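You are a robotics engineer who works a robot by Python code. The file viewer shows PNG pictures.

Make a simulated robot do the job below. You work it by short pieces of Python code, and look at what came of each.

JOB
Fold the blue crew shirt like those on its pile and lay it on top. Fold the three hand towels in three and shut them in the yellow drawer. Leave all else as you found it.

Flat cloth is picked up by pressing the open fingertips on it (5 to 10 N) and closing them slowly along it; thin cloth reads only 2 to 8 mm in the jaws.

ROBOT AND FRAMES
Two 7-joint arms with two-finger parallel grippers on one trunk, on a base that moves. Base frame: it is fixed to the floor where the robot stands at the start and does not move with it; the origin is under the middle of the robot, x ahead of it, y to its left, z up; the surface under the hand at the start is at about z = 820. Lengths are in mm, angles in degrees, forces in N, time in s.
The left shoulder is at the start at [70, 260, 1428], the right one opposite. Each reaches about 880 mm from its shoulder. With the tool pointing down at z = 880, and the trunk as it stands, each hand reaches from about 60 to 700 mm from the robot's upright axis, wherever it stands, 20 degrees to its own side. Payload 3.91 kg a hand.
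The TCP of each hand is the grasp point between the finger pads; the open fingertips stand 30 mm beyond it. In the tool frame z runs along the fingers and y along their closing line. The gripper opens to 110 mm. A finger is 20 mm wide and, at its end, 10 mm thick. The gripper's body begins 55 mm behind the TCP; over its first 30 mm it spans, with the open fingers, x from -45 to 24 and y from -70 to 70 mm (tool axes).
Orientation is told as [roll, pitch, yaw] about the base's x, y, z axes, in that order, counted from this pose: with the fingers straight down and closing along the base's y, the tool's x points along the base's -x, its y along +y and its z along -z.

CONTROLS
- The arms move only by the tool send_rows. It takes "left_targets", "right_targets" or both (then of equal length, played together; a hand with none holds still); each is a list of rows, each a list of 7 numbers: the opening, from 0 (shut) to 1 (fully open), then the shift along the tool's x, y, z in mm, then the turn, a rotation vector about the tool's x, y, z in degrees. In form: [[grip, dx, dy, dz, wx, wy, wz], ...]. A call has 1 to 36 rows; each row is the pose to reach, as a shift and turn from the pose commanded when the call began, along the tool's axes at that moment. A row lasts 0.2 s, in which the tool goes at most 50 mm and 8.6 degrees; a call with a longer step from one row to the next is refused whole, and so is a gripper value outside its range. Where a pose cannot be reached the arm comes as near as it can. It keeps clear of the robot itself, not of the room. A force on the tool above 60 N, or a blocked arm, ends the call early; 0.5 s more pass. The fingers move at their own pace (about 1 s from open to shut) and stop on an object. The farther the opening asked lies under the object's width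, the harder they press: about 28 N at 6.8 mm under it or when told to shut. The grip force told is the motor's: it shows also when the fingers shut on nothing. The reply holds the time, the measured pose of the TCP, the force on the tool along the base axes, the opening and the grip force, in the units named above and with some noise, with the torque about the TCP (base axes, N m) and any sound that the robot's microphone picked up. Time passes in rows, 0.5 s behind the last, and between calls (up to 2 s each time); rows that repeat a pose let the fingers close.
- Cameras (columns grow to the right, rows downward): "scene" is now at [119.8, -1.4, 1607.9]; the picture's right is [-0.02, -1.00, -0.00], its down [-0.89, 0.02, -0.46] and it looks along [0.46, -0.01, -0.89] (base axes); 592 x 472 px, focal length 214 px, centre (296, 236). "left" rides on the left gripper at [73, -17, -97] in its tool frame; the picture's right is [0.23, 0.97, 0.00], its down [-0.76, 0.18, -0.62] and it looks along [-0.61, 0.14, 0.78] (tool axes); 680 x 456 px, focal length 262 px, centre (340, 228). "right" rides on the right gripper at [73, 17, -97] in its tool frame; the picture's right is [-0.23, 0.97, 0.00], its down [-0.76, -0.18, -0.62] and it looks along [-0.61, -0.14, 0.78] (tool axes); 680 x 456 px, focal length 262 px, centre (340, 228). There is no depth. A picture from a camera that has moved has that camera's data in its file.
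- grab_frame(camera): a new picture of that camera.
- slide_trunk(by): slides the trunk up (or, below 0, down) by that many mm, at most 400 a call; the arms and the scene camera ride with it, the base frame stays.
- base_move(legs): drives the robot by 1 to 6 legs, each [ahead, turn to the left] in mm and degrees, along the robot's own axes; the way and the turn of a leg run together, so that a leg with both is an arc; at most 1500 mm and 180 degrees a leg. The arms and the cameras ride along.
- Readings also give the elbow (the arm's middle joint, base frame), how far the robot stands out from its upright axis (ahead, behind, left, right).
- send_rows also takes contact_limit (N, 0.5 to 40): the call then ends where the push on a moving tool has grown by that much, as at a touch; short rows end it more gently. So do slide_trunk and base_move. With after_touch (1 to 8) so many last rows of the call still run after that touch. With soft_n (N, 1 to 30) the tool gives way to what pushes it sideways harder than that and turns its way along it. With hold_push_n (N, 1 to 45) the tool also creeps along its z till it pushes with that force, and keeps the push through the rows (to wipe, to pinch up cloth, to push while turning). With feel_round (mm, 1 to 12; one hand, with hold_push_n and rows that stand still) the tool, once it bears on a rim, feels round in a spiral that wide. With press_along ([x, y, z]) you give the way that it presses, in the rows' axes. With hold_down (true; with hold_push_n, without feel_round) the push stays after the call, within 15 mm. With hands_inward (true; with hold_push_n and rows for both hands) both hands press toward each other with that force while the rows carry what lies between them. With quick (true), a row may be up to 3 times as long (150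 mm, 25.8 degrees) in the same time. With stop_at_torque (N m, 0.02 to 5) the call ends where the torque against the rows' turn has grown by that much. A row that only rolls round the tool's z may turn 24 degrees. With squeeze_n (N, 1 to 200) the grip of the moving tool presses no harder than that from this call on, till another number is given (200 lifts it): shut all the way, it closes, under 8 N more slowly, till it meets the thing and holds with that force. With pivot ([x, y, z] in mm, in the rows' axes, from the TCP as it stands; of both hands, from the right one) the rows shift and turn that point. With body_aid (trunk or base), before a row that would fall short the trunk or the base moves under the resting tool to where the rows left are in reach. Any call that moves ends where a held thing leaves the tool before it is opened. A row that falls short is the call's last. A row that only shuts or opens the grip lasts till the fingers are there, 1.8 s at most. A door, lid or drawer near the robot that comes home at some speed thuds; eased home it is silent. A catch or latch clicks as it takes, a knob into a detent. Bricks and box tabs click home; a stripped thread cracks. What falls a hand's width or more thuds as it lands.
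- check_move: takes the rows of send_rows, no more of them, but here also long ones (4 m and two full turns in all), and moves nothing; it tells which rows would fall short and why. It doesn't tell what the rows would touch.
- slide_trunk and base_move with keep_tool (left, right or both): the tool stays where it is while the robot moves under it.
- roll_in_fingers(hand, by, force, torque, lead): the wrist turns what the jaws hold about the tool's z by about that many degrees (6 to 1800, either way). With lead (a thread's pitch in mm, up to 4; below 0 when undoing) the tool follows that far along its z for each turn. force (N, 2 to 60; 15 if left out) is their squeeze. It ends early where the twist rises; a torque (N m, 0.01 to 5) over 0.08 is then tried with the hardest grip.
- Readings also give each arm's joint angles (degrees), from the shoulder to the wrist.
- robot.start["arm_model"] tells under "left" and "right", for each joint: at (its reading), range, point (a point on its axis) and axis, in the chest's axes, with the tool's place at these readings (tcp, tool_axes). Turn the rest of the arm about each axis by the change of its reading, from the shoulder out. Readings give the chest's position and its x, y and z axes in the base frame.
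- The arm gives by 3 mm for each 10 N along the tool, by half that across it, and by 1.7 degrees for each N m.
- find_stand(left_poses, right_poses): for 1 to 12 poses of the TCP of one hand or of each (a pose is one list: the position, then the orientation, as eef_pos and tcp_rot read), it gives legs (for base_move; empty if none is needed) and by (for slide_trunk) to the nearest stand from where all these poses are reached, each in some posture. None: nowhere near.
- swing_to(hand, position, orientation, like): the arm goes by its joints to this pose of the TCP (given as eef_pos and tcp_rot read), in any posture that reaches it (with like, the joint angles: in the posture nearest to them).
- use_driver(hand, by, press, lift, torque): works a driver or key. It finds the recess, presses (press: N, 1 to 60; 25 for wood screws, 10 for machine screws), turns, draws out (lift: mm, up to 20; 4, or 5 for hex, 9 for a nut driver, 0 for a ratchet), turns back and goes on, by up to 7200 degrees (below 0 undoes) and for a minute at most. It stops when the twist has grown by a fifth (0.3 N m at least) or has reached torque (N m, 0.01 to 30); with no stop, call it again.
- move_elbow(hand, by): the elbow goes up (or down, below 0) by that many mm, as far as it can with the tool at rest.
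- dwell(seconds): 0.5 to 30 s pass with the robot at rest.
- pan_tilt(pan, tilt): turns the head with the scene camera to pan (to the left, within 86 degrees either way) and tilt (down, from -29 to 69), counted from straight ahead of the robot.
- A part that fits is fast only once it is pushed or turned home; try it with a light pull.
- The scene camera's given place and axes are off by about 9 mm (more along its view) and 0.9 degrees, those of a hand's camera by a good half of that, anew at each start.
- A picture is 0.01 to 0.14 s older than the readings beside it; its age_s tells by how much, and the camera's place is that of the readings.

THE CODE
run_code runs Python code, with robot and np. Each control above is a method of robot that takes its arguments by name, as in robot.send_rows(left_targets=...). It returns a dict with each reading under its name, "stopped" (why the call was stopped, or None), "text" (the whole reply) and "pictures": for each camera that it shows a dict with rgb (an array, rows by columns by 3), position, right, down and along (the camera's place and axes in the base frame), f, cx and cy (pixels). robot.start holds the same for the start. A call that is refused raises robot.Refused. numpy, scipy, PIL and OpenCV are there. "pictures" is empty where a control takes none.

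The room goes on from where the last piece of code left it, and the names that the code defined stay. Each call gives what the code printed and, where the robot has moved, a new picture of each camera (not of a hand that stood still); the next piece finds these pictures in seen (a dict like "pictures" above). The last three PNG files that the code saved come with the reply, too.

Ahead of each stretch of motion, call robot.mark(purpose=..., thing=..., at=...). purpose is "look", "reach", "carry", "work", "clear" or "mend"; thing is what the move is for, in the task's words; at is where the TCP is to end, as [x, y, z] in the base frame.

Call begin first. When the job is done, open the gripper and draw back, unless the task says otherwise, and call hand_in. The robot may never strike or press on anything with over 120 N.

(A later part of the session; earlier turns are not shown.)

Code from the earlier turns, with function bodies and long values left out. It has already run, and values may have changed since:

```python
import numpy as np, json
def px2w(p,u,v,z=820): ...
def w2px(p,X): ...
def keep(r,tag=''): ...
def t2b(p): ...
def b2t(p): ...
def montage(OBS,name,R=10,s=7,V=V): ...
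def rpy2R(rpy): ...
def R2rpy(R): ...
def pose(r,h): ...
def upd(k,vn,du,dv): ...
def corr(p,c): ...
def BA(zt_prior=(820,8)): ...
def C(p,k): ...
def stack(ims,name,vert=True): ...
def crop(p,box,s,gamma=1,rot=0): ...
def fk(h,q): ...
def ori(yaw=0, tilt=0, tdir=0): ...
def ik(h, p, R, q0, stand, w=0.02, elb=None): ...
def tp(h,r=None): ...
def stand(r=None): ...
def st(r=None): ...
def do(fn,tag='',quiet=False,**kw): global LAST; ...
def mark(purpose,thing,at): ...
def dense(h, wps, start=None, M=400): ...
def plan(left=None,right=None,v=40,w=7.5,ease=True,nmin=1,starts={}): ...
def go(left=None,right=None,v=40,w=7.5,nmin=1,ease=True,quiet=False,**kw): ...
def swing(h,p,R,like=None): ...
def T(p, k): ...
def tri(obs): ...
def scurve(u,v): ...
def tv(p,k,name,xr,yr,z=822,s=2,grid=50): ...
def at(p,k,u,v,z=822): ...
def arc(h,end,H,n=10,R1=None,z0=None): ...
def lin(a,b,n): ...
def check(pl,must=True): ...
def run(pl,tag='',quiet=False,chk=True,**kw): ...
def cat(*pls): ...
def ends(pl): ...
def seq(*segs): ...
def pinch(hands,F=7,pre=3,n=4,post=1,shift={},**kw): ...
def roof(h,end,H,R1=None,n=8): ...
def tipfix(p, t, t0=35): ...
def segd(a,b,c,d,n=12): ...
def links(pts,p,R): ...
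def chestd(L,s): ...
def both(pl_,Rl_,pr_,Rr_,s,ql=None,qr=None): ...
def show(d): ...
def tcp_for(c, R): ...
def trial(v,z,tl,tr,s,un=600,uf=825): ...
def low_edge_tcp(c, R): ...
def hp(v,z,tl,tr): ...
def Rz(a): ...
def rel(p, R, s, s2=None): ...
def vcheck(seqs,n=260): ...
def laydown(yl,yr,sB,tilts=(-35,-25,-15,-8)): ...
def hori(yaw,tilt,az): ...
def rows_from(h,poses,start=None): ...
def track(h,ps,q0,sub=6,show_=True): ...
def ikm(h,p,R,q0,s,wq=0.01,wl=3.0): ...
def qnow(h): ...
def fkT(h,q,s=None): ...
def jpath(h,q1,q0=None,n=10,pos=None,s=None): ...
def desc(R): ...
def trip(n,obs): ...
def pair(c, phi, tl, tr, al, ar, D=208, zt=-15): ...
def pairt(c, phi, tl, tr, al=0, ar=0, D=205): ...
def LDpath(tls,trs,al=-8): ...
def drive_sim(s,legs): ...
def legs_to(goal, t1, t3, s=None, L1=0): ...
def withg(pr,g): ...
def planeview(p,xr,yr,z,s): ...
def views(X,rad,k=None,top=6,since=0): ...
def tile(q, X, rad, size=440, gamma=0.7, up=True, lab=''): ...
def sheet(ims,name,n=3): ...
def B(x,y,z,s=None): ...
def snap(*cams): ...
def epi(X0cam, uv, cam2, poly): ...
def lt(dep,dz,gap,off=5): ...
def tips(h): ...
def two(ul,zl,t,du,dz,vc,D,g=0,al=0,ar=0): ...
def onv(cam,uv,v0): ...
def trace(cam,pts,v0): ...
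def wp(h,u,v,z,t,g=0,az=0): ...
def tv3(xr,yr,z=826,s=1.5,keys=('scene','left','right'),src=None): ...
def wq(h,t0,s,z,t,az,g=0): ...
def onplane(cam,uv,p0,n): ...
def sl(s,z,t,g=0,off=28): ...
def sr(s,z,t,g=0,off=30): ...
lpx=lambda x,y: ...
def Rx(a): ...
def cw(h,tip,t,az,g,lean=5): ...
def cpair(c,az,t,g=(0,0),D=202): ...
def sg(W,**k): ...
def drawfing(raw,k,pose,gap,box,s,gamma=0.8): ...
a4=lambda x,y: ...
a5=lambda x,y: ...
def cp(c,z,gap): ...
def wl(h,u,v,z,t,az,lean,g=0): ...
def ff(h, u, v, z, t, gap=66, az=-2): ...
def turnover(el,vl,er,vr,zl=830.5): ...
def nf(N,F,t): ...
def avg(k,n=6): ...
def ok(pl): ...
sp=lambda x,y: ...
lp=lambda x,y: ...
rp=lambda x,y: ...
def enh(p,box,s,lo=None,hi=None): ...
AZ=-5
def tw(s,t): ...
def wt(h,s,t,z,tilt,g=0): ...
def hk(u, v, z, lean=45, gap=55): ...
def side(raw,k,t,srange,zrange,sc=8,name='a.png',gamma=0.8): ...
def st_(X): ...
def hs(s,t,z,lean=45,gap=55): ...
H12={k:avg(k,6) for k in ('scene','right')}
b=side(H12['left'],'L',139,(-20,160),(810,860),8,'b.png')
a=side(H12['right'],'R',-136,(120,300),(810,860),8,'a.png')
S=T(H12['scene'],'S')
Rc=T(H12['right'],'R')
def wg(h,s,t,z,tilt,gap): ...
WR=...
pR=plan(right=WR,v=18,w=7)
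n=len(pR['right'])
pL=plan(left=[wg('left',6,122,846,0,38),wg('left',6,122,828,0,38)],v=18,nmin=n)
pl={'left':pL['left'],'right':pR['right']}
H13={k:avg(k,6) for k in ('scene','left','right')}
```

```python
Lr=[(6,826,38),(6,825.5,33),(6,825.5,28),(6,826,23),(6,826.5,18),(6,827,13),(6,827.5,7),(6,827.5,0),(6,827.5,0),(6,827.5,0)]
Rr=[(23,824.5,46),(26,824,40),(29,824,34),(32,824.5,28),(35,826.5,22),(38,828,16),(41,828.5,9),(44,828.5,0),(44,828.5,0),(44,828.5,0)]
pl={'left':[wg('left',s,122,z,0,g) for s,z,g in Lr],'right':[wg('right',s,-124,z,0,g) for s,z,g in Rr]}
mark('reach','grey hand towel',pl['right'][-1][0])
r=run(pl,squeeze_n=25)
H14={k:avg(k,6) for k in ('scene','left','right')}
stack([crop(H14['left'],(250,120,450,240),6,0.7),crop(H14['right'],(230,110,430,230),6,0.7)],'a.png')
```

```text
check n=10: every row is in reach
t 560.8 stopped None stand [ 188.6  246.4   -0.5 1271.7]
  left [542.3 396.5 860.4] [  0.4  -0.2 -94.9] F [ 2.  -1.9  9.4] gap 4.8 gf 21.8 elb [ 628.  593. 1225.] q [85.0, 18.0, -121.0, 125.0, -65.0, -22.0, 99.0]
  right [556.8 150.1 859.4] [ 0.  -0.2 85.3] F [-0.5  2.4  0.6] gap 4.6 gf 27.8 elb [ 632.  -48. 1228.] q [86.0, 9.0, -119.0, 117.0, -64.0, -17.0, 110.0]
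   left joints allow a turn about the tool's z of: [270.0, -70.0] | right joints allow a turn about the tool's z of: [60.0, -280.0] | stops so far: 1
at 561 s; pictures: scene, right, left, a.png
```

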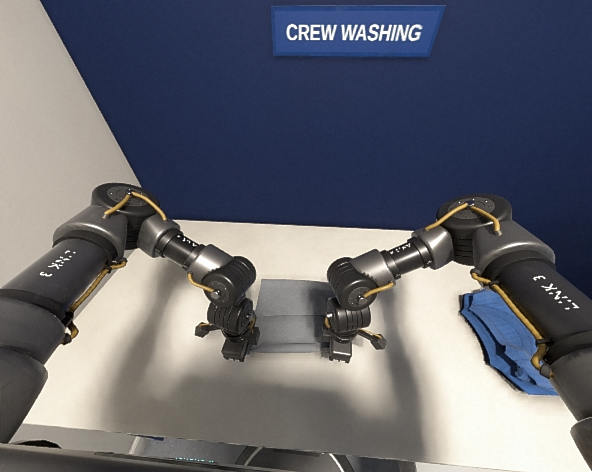

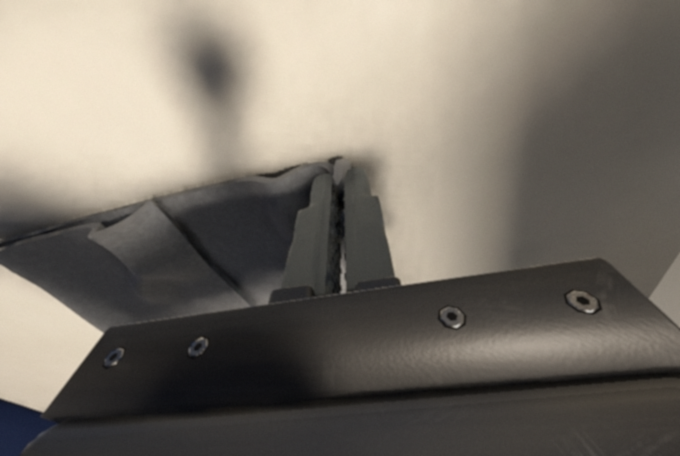

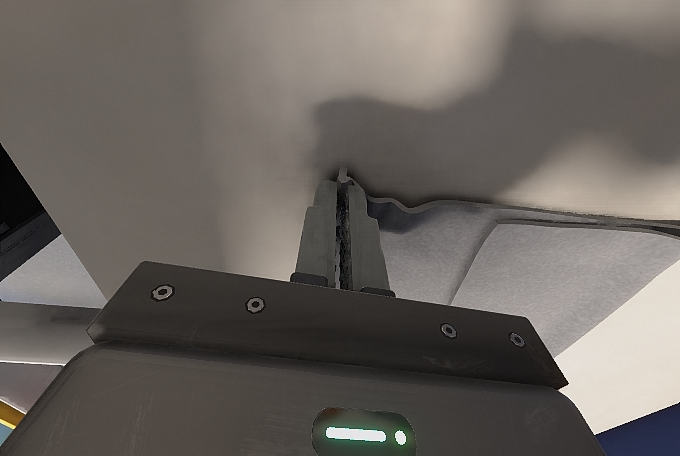

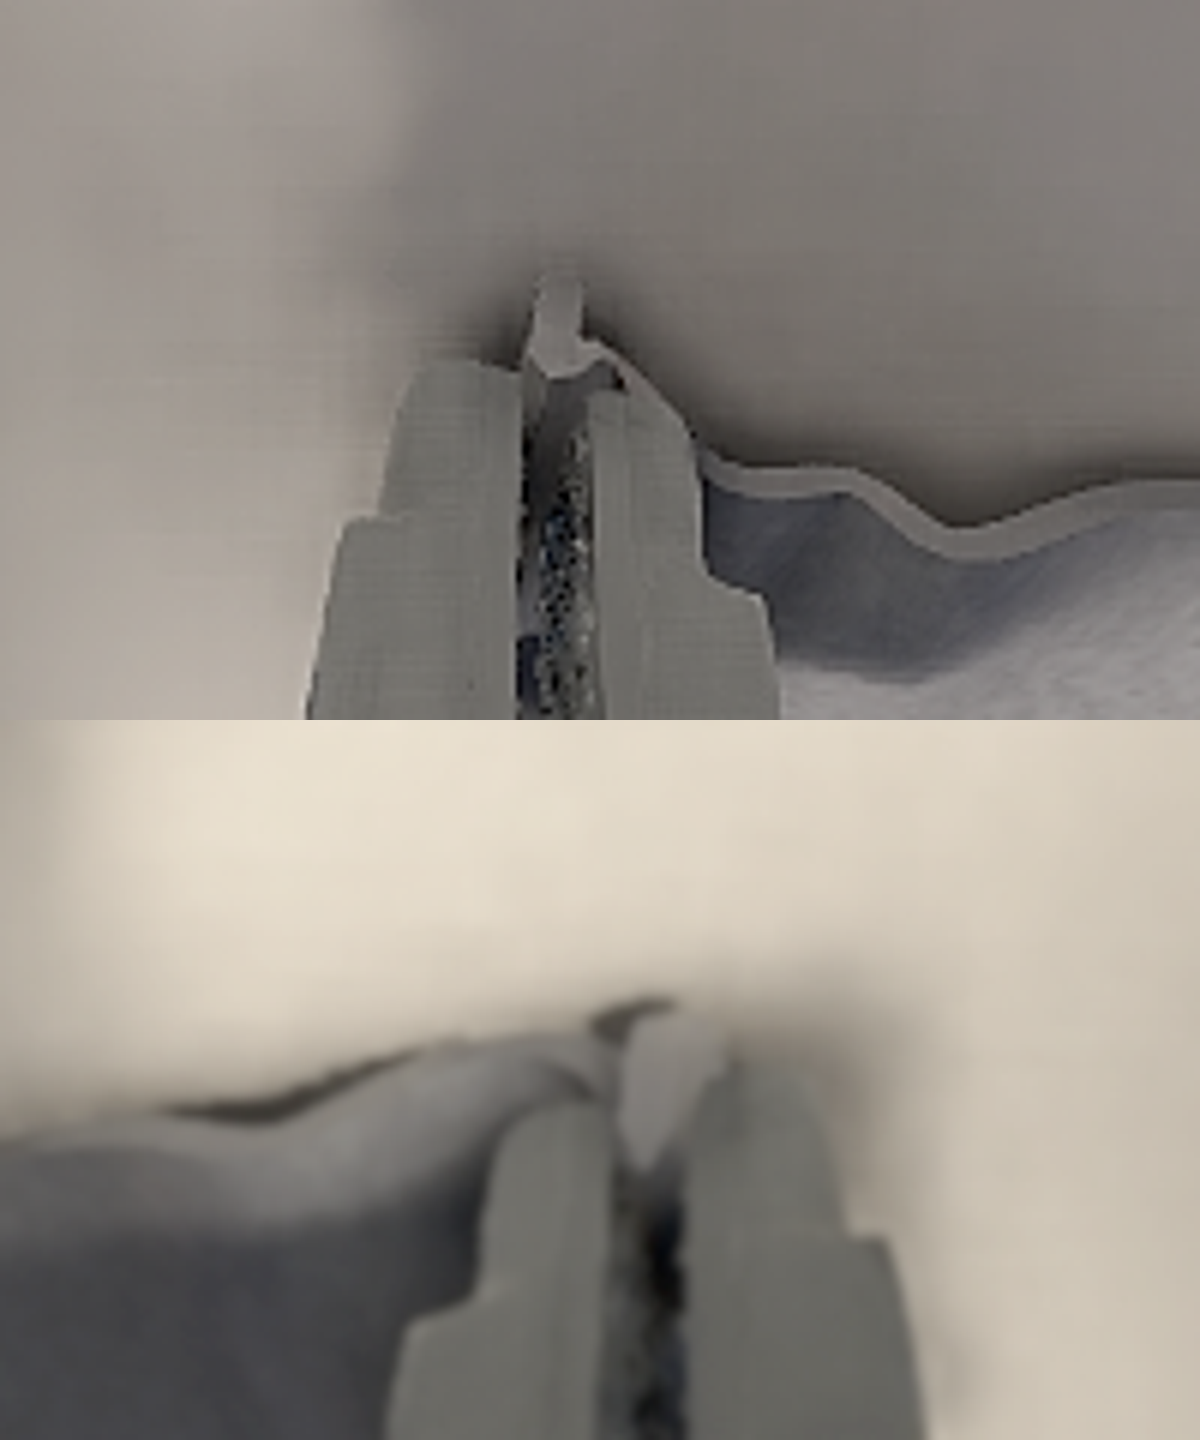

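```python
tv3((480,880),(60,440),z=828,s=1.5,src=H14)
crop(H14['scene'],(230,260,360,370),8,0.9).save('a.png')
crop(H14['left'],(300,140,680,330),3.6,0.8).save('b.png')
```

```text
at 561 s; pictures: t.png, a.png, b.png
```

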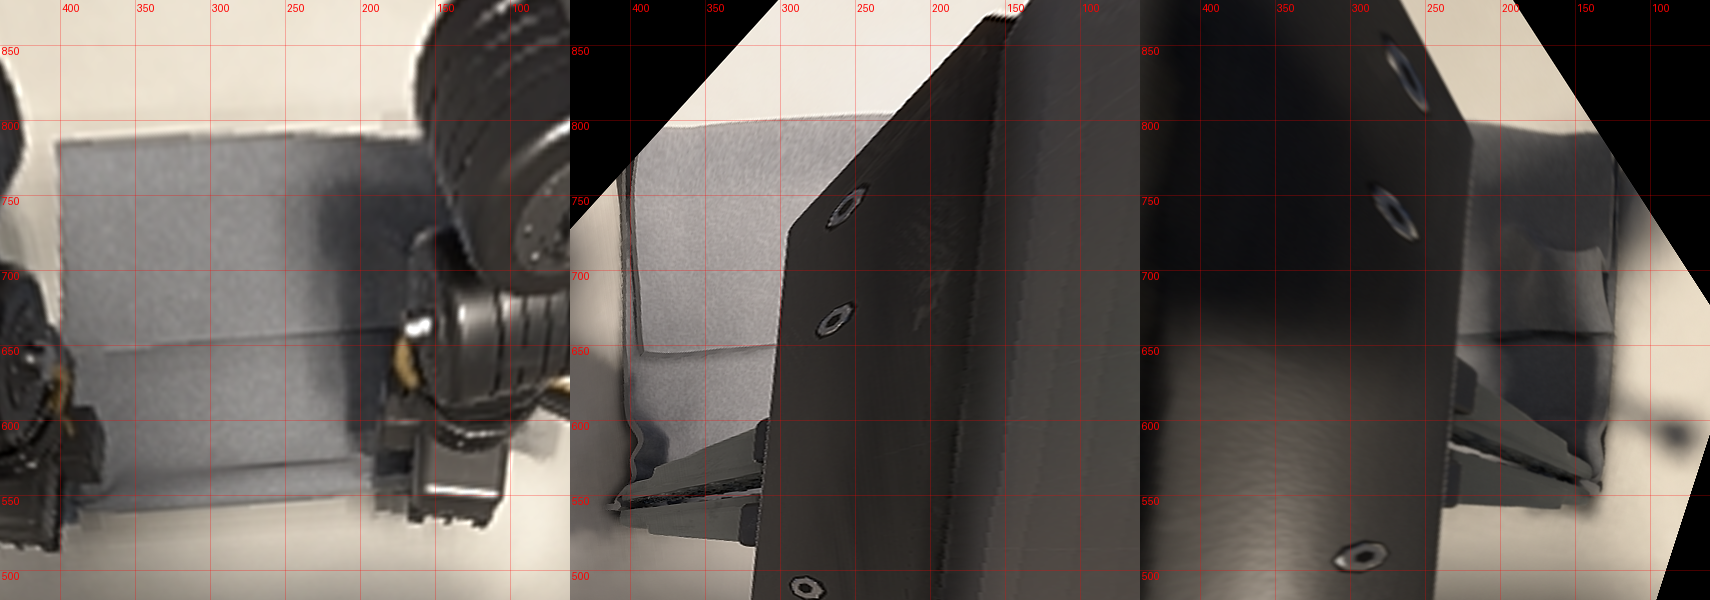

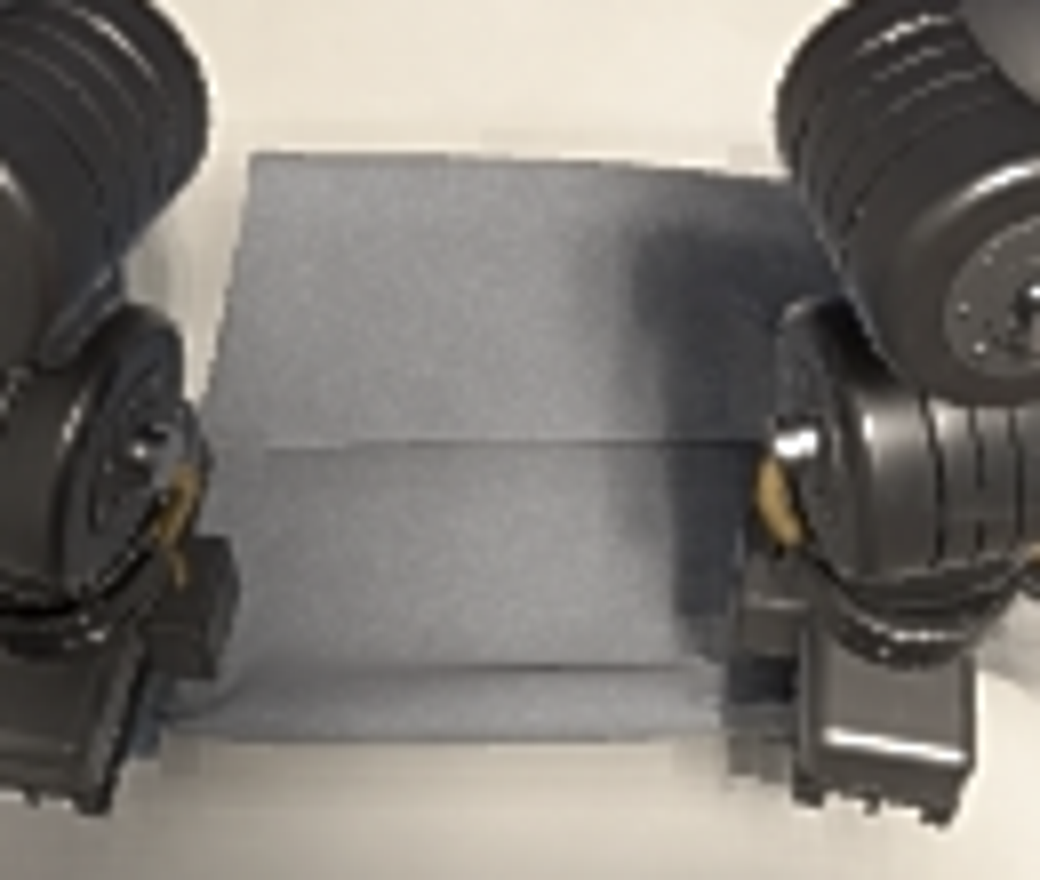

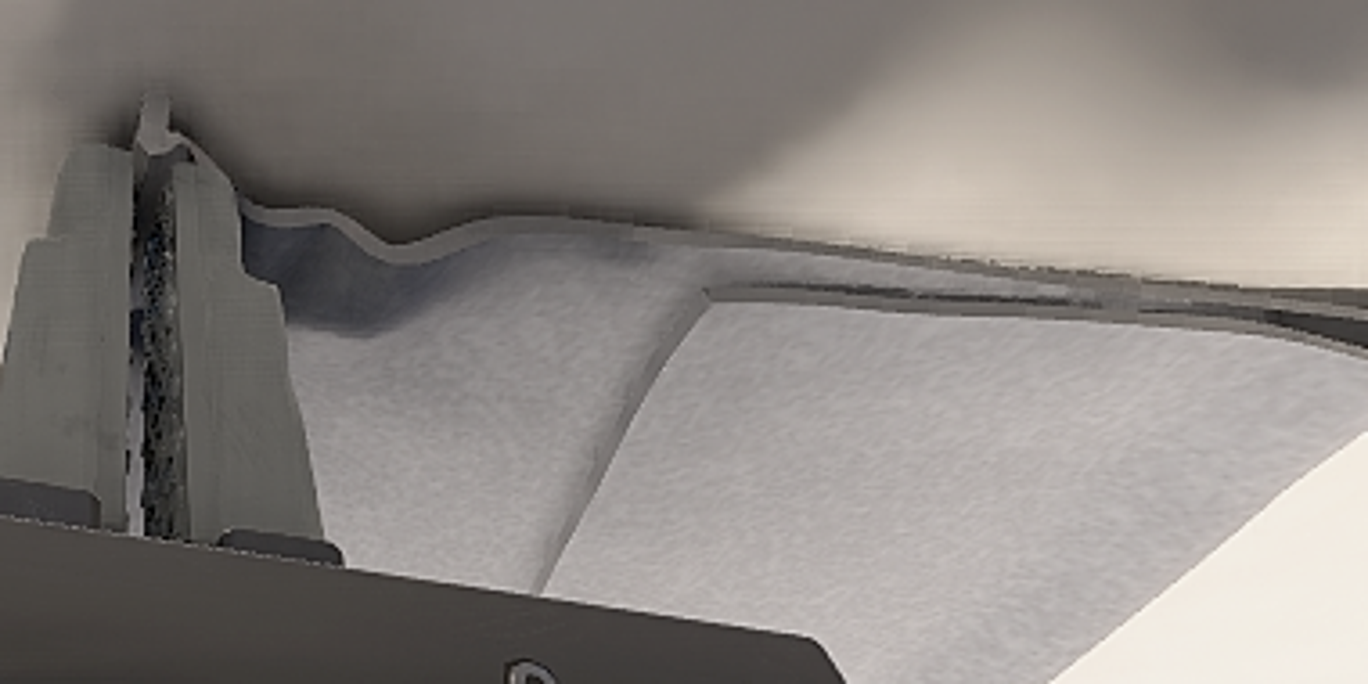

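```python
LP=[(550,396,853,0,-4),(568,395,880,2,-3),(598,394,905,2,-2),(634,392,916,-2,-1),(675,390,901,-10,-1),(708,389,876,-17,-1),(726,389,854,-22,-1)]
RP=[(563,150.5,849,0,-4),(577,150,871,2,-3),(604,149,893,2,-2),(634,147.5,901,-2,-1),(668,146,891,-10,-1),(696,145,874,-17,-1),(711,145,858,-22,-1)]
W=[(wp('left',*a[:4],0,a[4]),wp('right',*b[:4],0,b[4])) for a,b in zip(LP,RP)]
pl=seq(sg(W,v=17,w=6))
mark('work','grey hand towel',W[-1][1][0])
r=run(pl)
H15={k:avg(k,4) for k in ('scene','left','right')}
tv3((560,860),(60,440),z=834,s=1.5,src=H15)
crop(H15['scene'],(230,250,360,350),8,0.9).save('a.png')
stack([crop(H15['left'],(130,90,530,290),3,0.7),crop(H15['right'],(170,70,570,270),3,0.7)],'b.png')
```

```text
check n=17: every row is in reach
t 564.8 stopped None stand [ 188.7  246.8   -0.5 1277.8]
  left [735.8 390.2 878. ] [-22.1   0.  -90.8] F [-1.9  0.5  0. ] gap 3.9 gf 28.0 elb [ 639.  491. 1240.] q [87.0, 2.0, -128.0, 55.0, -70.0, 37.0, 53.0]
  right [722.  144.8 885.3] [21.7  0.1 88.6] F [-0.3  1.7 -0.4] gap 4.5 gf 27.1 elb [ 633.   20. 1245.] q [88.0, -2.0, -126.0, 57.0, -68.0, 36.0, 60.0]
   left joints allow a turn about the tool's z of: [240.0, -130.0] | right joints allow a turn about the tool's z of: [120.0, -250.0] | stops so far: 1
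at 565 s; pictures: scene, right, left, t.png, a.png, b.png
```

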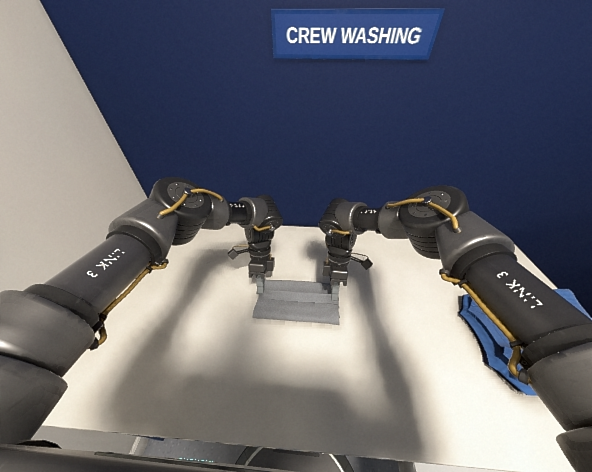

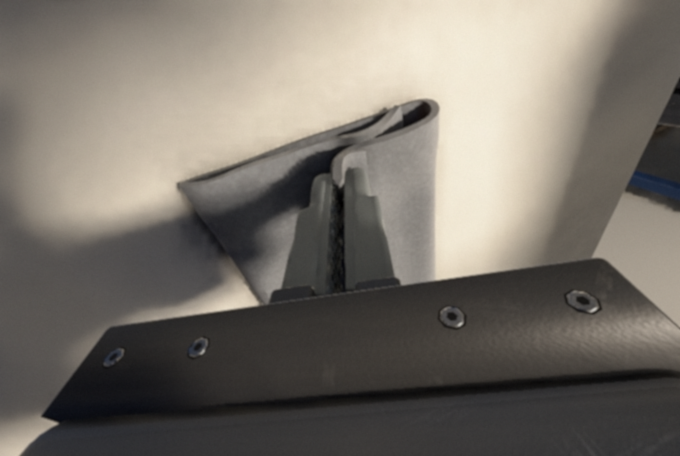

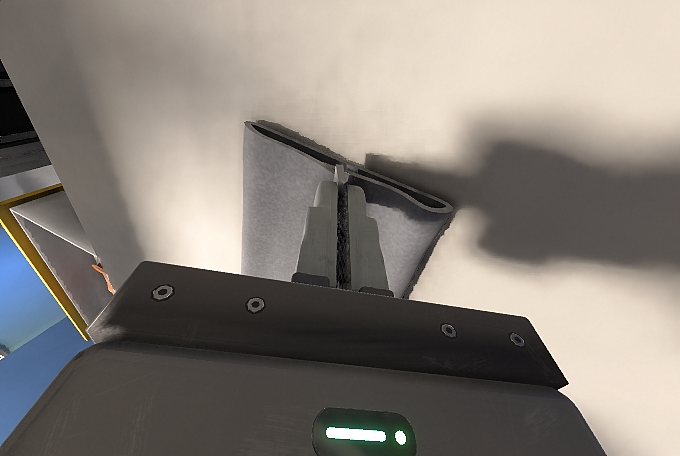

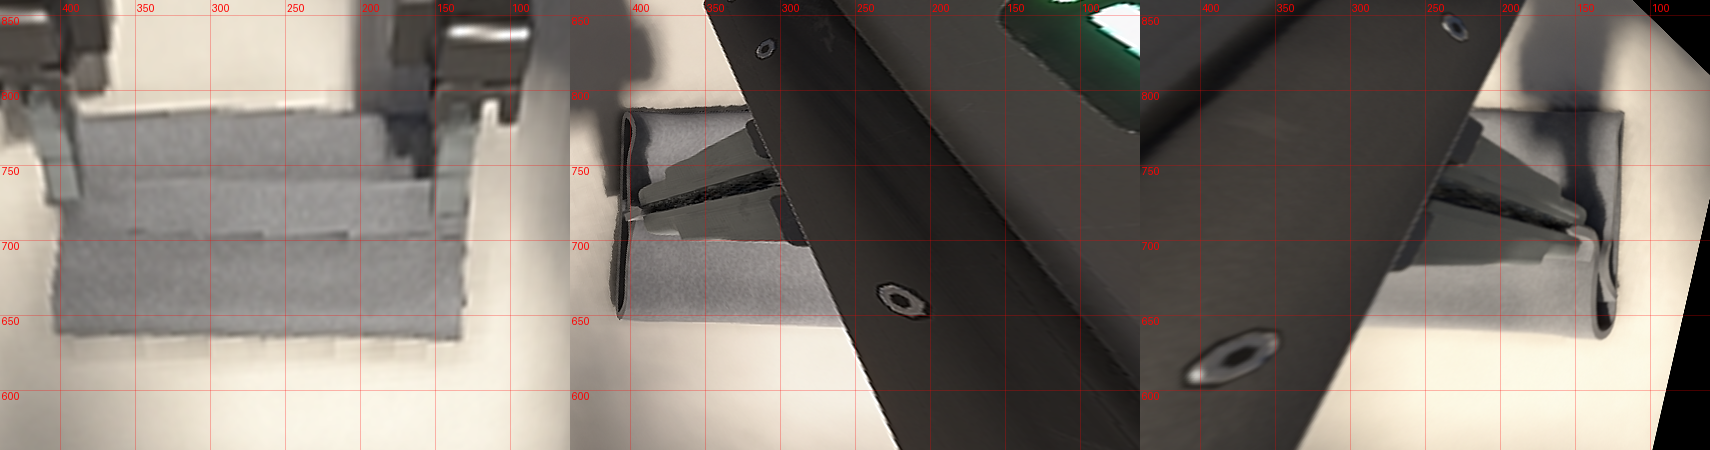

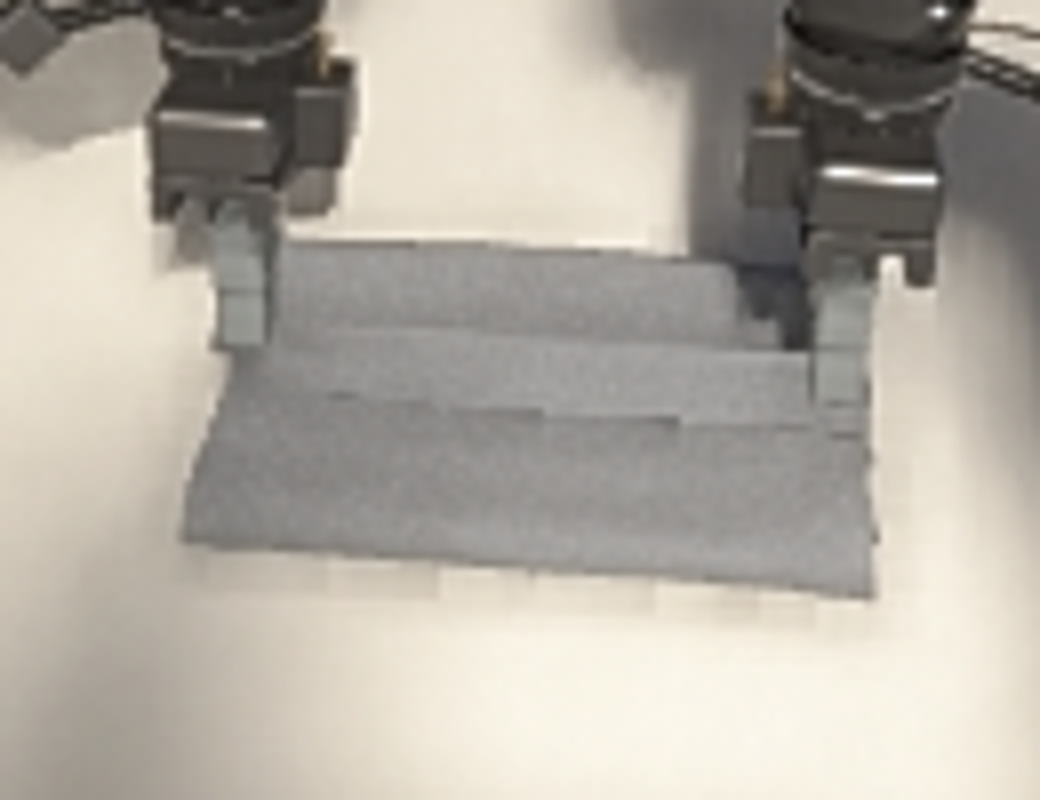

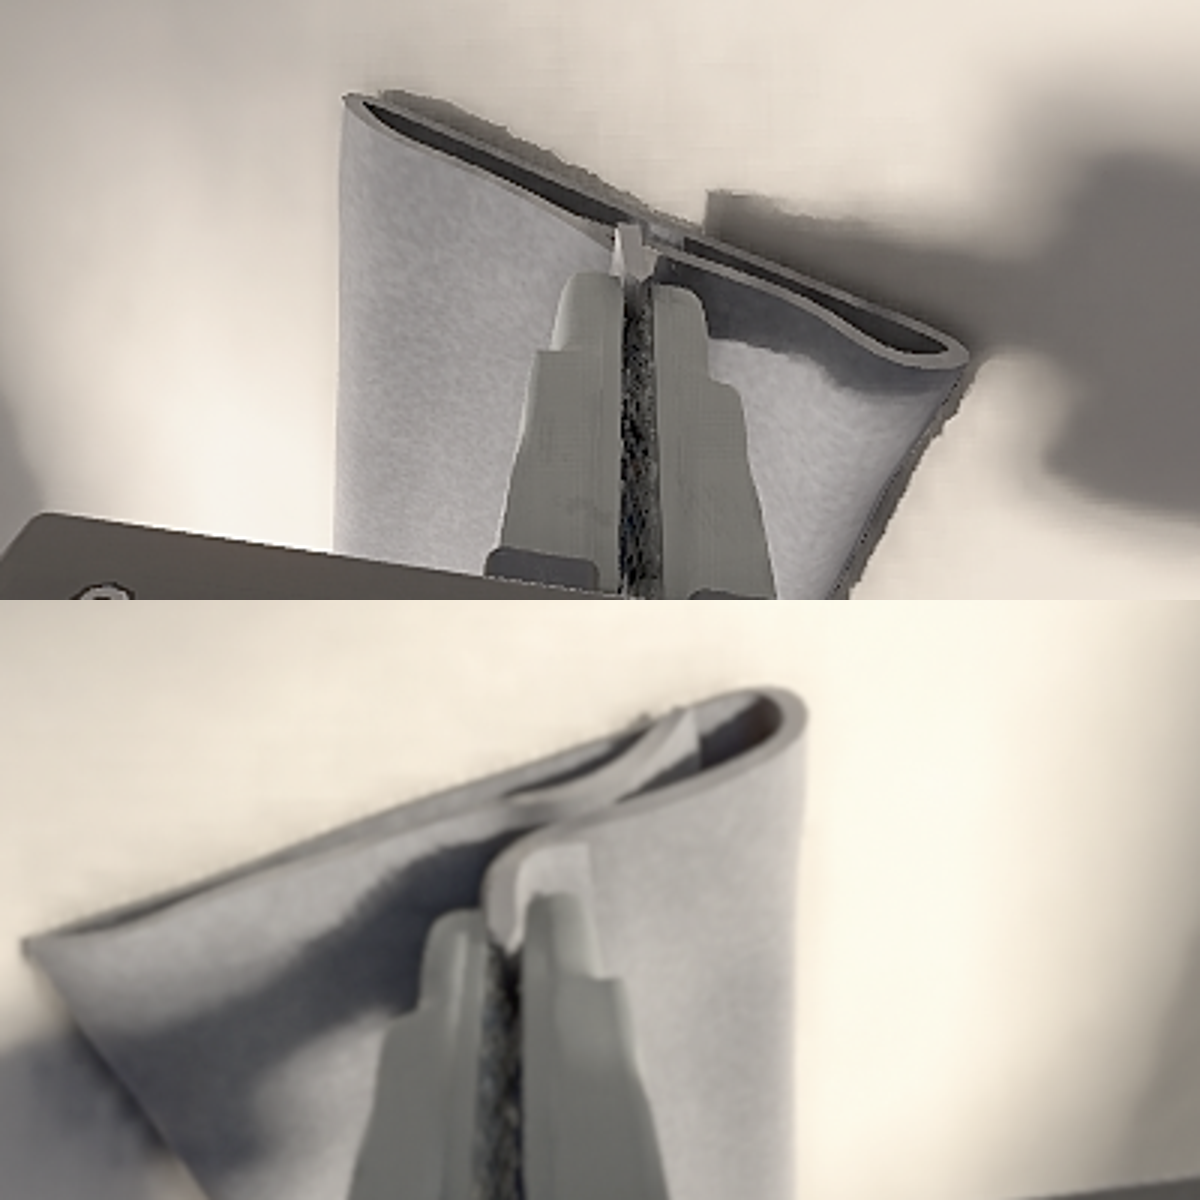

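```python
def nfp(h,u,v,z,t,gap=66,az=-1):
    # pose that puts the inner tip edge of the near finger at (u,v,z)
    sg_=1 if h=='left' else -1
    R=Rz(az)@ori(-90*sg_,t,0); y=R[:,1]*np.sign(R[:,1]@(Rz(az)@[1,0,0]))
    return (np.array([u,v,z],float)+y*gap/2-R[:,2]*30,R,gap/110)
W1=[(wp('left',727,389,849,-22,0,-1),wp('right',715,145,852,-22,0,-1))]
W2=[(wp('left',731,389,850,-20,0.15,-1),wp('right',720,145,853,-20,0.15,-1)),(wp('left',730,388,858,-12,0.45,-1),wp('right',720,146,861,-12,0.45,-1))]
W3=[(nfp('left',688,375,866,8),nfp('right',676,160,868,8))]
pl=seq(sg(W1,v=6,ease=False),sg(W2,v=4,w=4,ease=False),sg(W3,v=12,w=6))
mark('clear','grey hand towel',W3[-1][1][0])
r=run(pl)
H16={k:avg(k,4) for k in ('scene','left','right')}
tv3((560,860),(60,440),z=838,s=1.5,src=H16)
crop(H16['scene'],(230,250,360,350),8,0.9).save('a.png')
stack([crop(H16['left'],(180,90,580,290),3,0.7),crop(H16['right'],(110,70,510,270),3,0.7)],'b.png')
```

```text
check n=11: every row is in reach
t 567.9 stopped None stand [ 188.9  246.9   -0.5 1277.7]
  left [716.6 375.2 900.2] [  7.6  -0.2 -91. ] F [ 0.2 -0.5 -0.2] gap 64.6 gf 0.1 elb [ 634.  579. 1272.] q [91.0, 16.0, -117.0, 97.0, -62.0, -9.0, 80.0]
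  right [704.9 158.8 902.9] [-8.  -0.1 89.1] F [ 0.   0.  -0.3] gap 67.0 gf 0.1 elb [ 635.  -46. 1274.] q [92.0, 8.0, -117.0, 95.0, -62.0, -9.0, 87.0]
   left joints allow a turn about the tool's z of: [260.0, -100.0] | right joints allow a turn about the tool's z of: [90.0, -270.0] | stops so far: 1
at 568 s; pictures: scene, right, left, t.png, a.png, b.png
```

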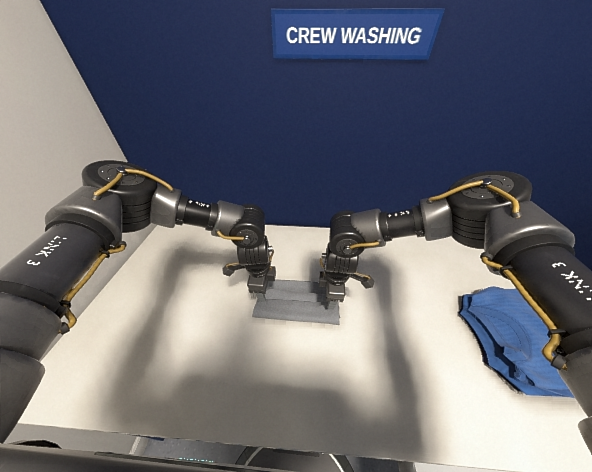

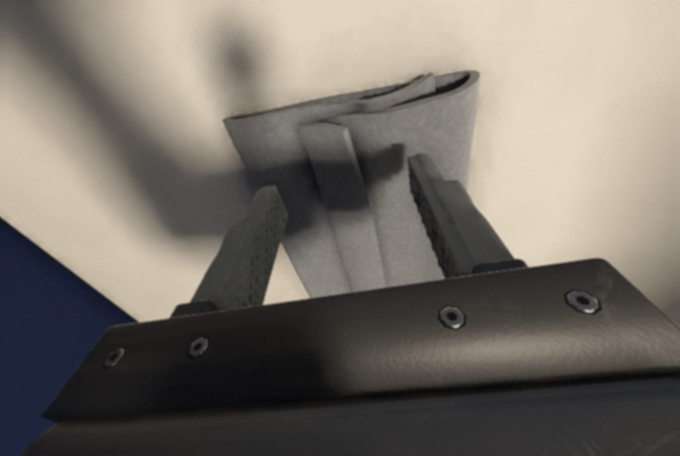

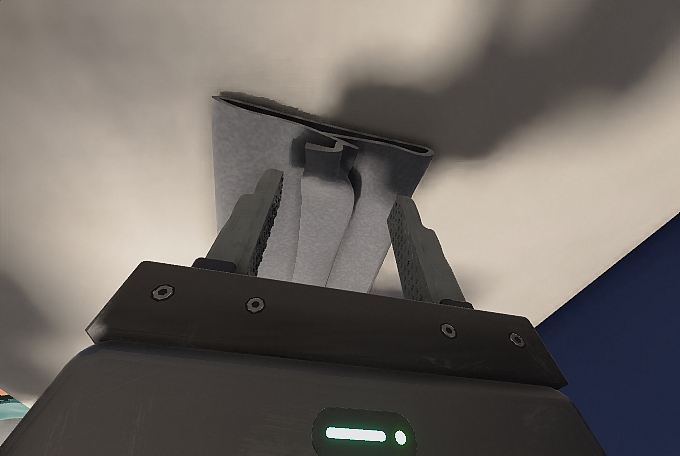

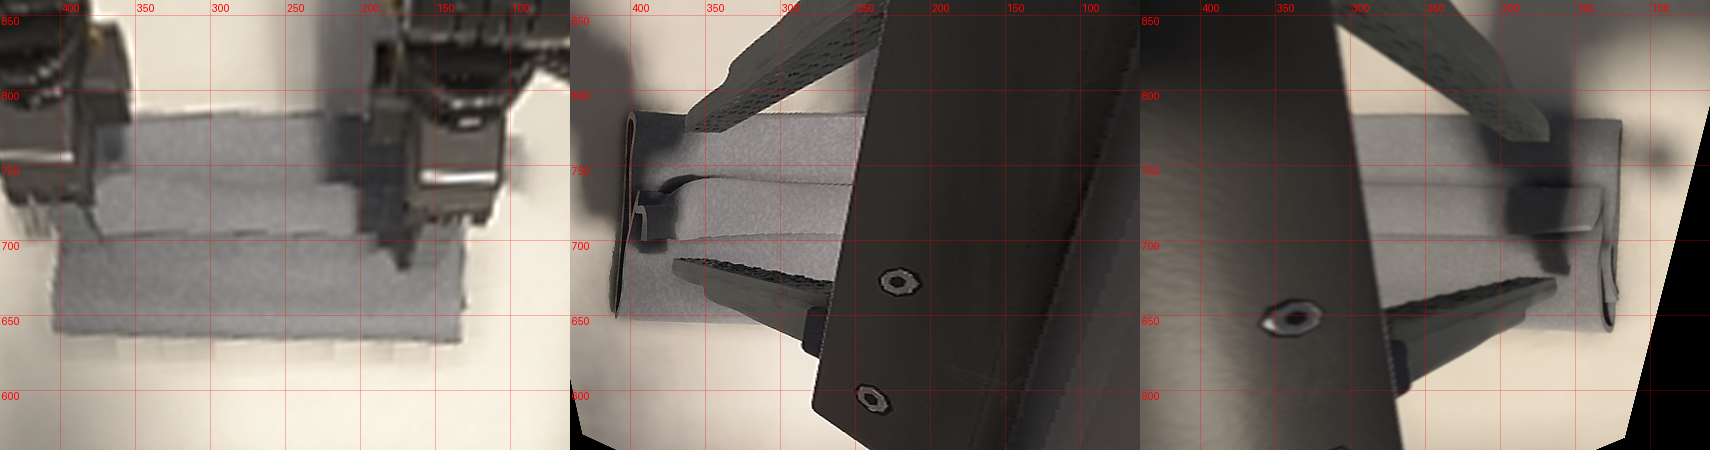

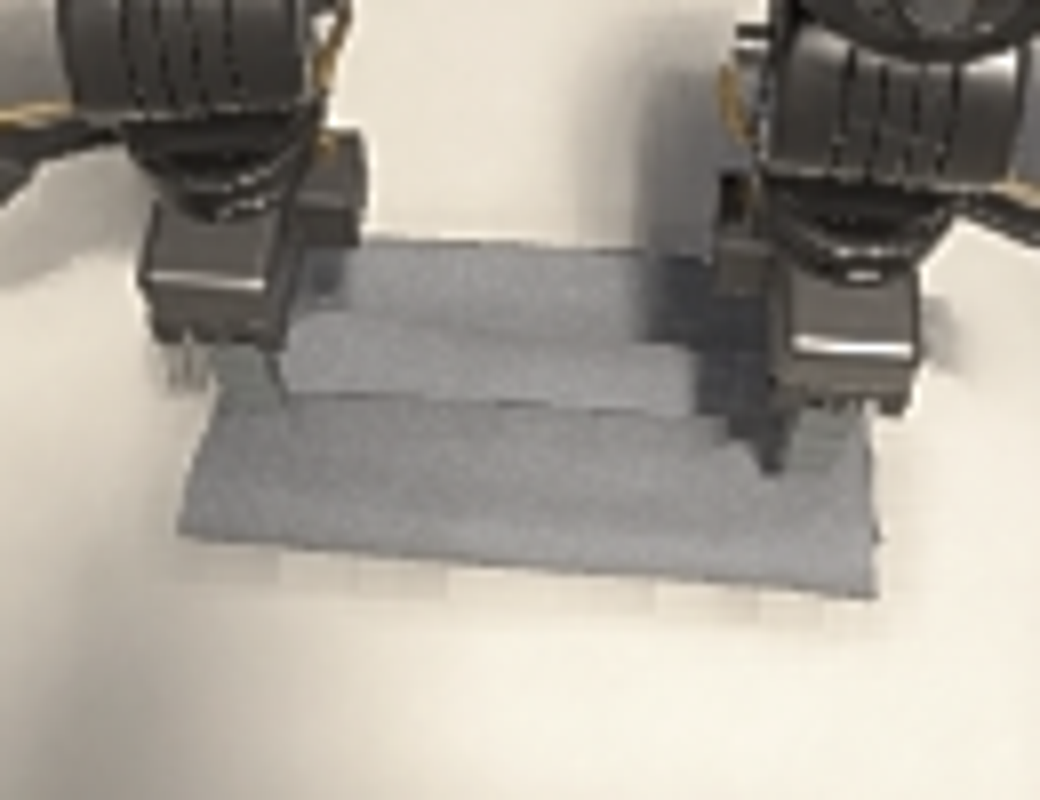

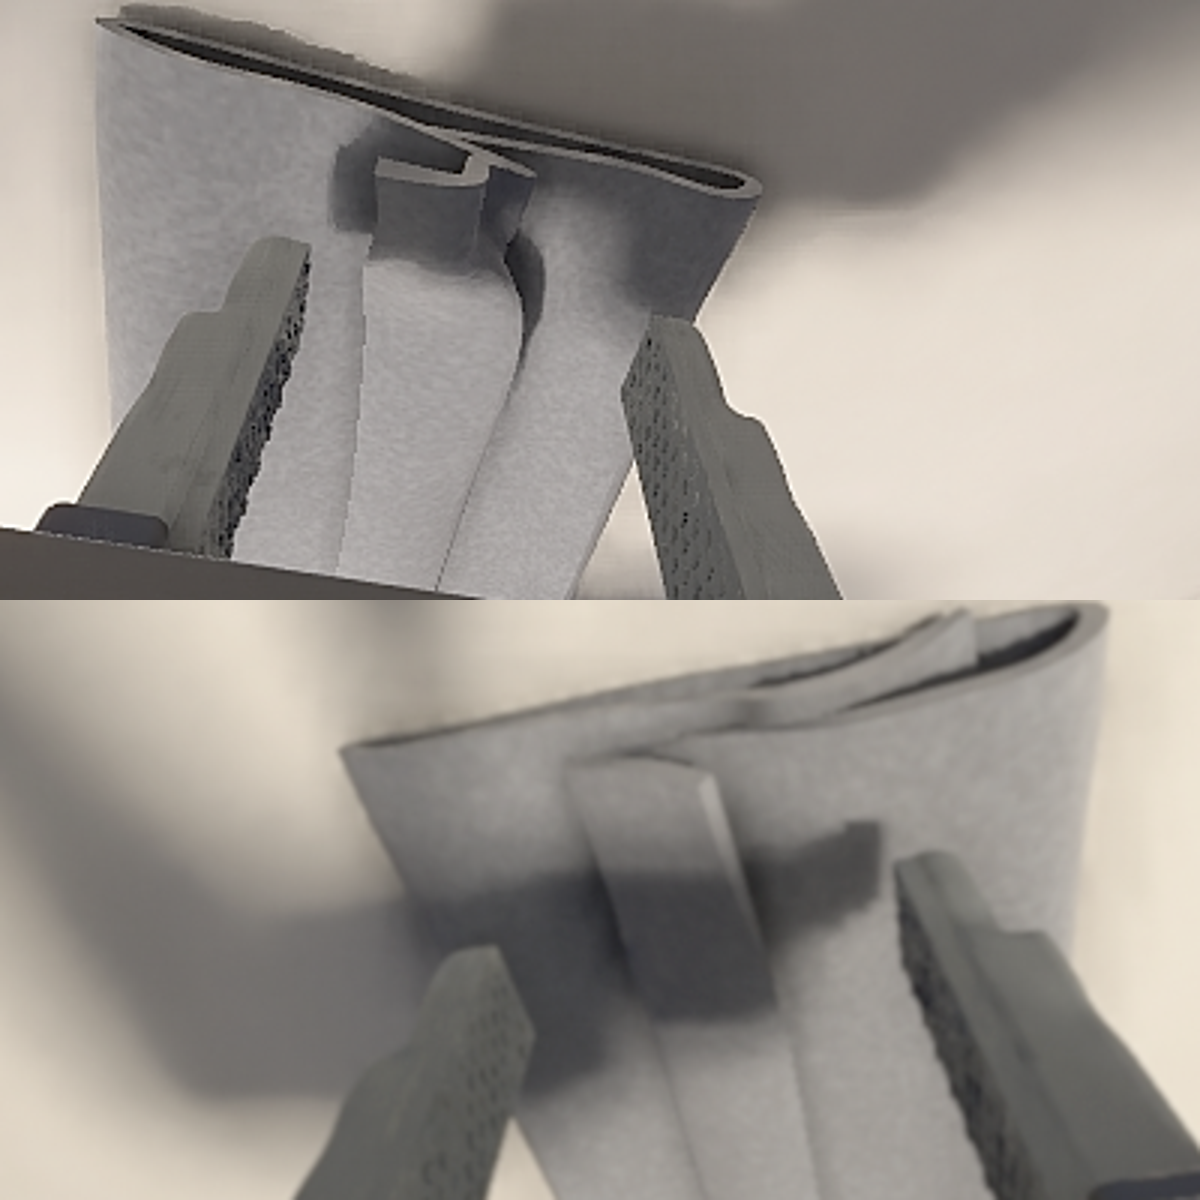

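```python
el,vl,zl=701,378,833; er,vr,zr=705,158,836
A=[(-8,852,8),(-6,0,8)]; Bp=[(3,1.5,8),(9,13,8),(20,24,6),(40,27,3),(64,24,0)]
LA=[nfp('left',el+d,vl,z or zl,t) for d,z,t in A]; RA=[nfp('right',er+d,vr,z or zr,t) for d,z,t in A]
LB=[nfp('left',el+d,vl,zl+z,t) for d,z,t in Bp]; RB=[nfp('right',er+d,vr,zr+z*0.92,t) for d,z,t in Bp]
pl=seq(dict(left=LA,right=RA,v=14),dict(left=LB,right=RB,v=9,ease=False))
mark('work','grey hand towel',RB[-1][0])
r=run(pl)
H17={k:avg(k,4) for k in ('scene','left','right')}
tv3((560,860),(60,440),z=838,s=1.5,src=H17)
crop(H17['scene'],(230,250,360,350),8,0.9).save('a.png')
stack([crop(H17['left'],(50,40,450,240),3,0.7),crop(H17['right'],(250,20,650,220),3,0.7)],'b.png')
```

```text
check n=15: every row is in reach
t 571.3 stopped None stand [ 189.4  247.1   -0.5 1275.1]
  left [797.8 377.1 887. ] [  0.1   0.4 -91.1] F [-0.5 -0.2  0.2] gap 64.6 gf 0.0 elb [ 640.  522. 1255.] q [89.0, 7.0, -120.0, 65.0, -62.0, 12.0, 61.0]
  right [802.7 157.6 887.4] [ 0.2  0.3 89.2] F [-0.1  0.1 -0.5] gap 67.0 gf 0.2 elb [ 634.   18. 1250.] q [89.0, -2.0, -123.0, 56.0, -62.0, 16.0, 62.0]
   left joints allow a turn about the tool's z of: [250.0, -120.0] | right joints allow a turn about the tool's z of: [130.0, -250.0] | stops so far: 1
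at 571 s; pictures: scene, right, left, t.png, a.png, b.png
```

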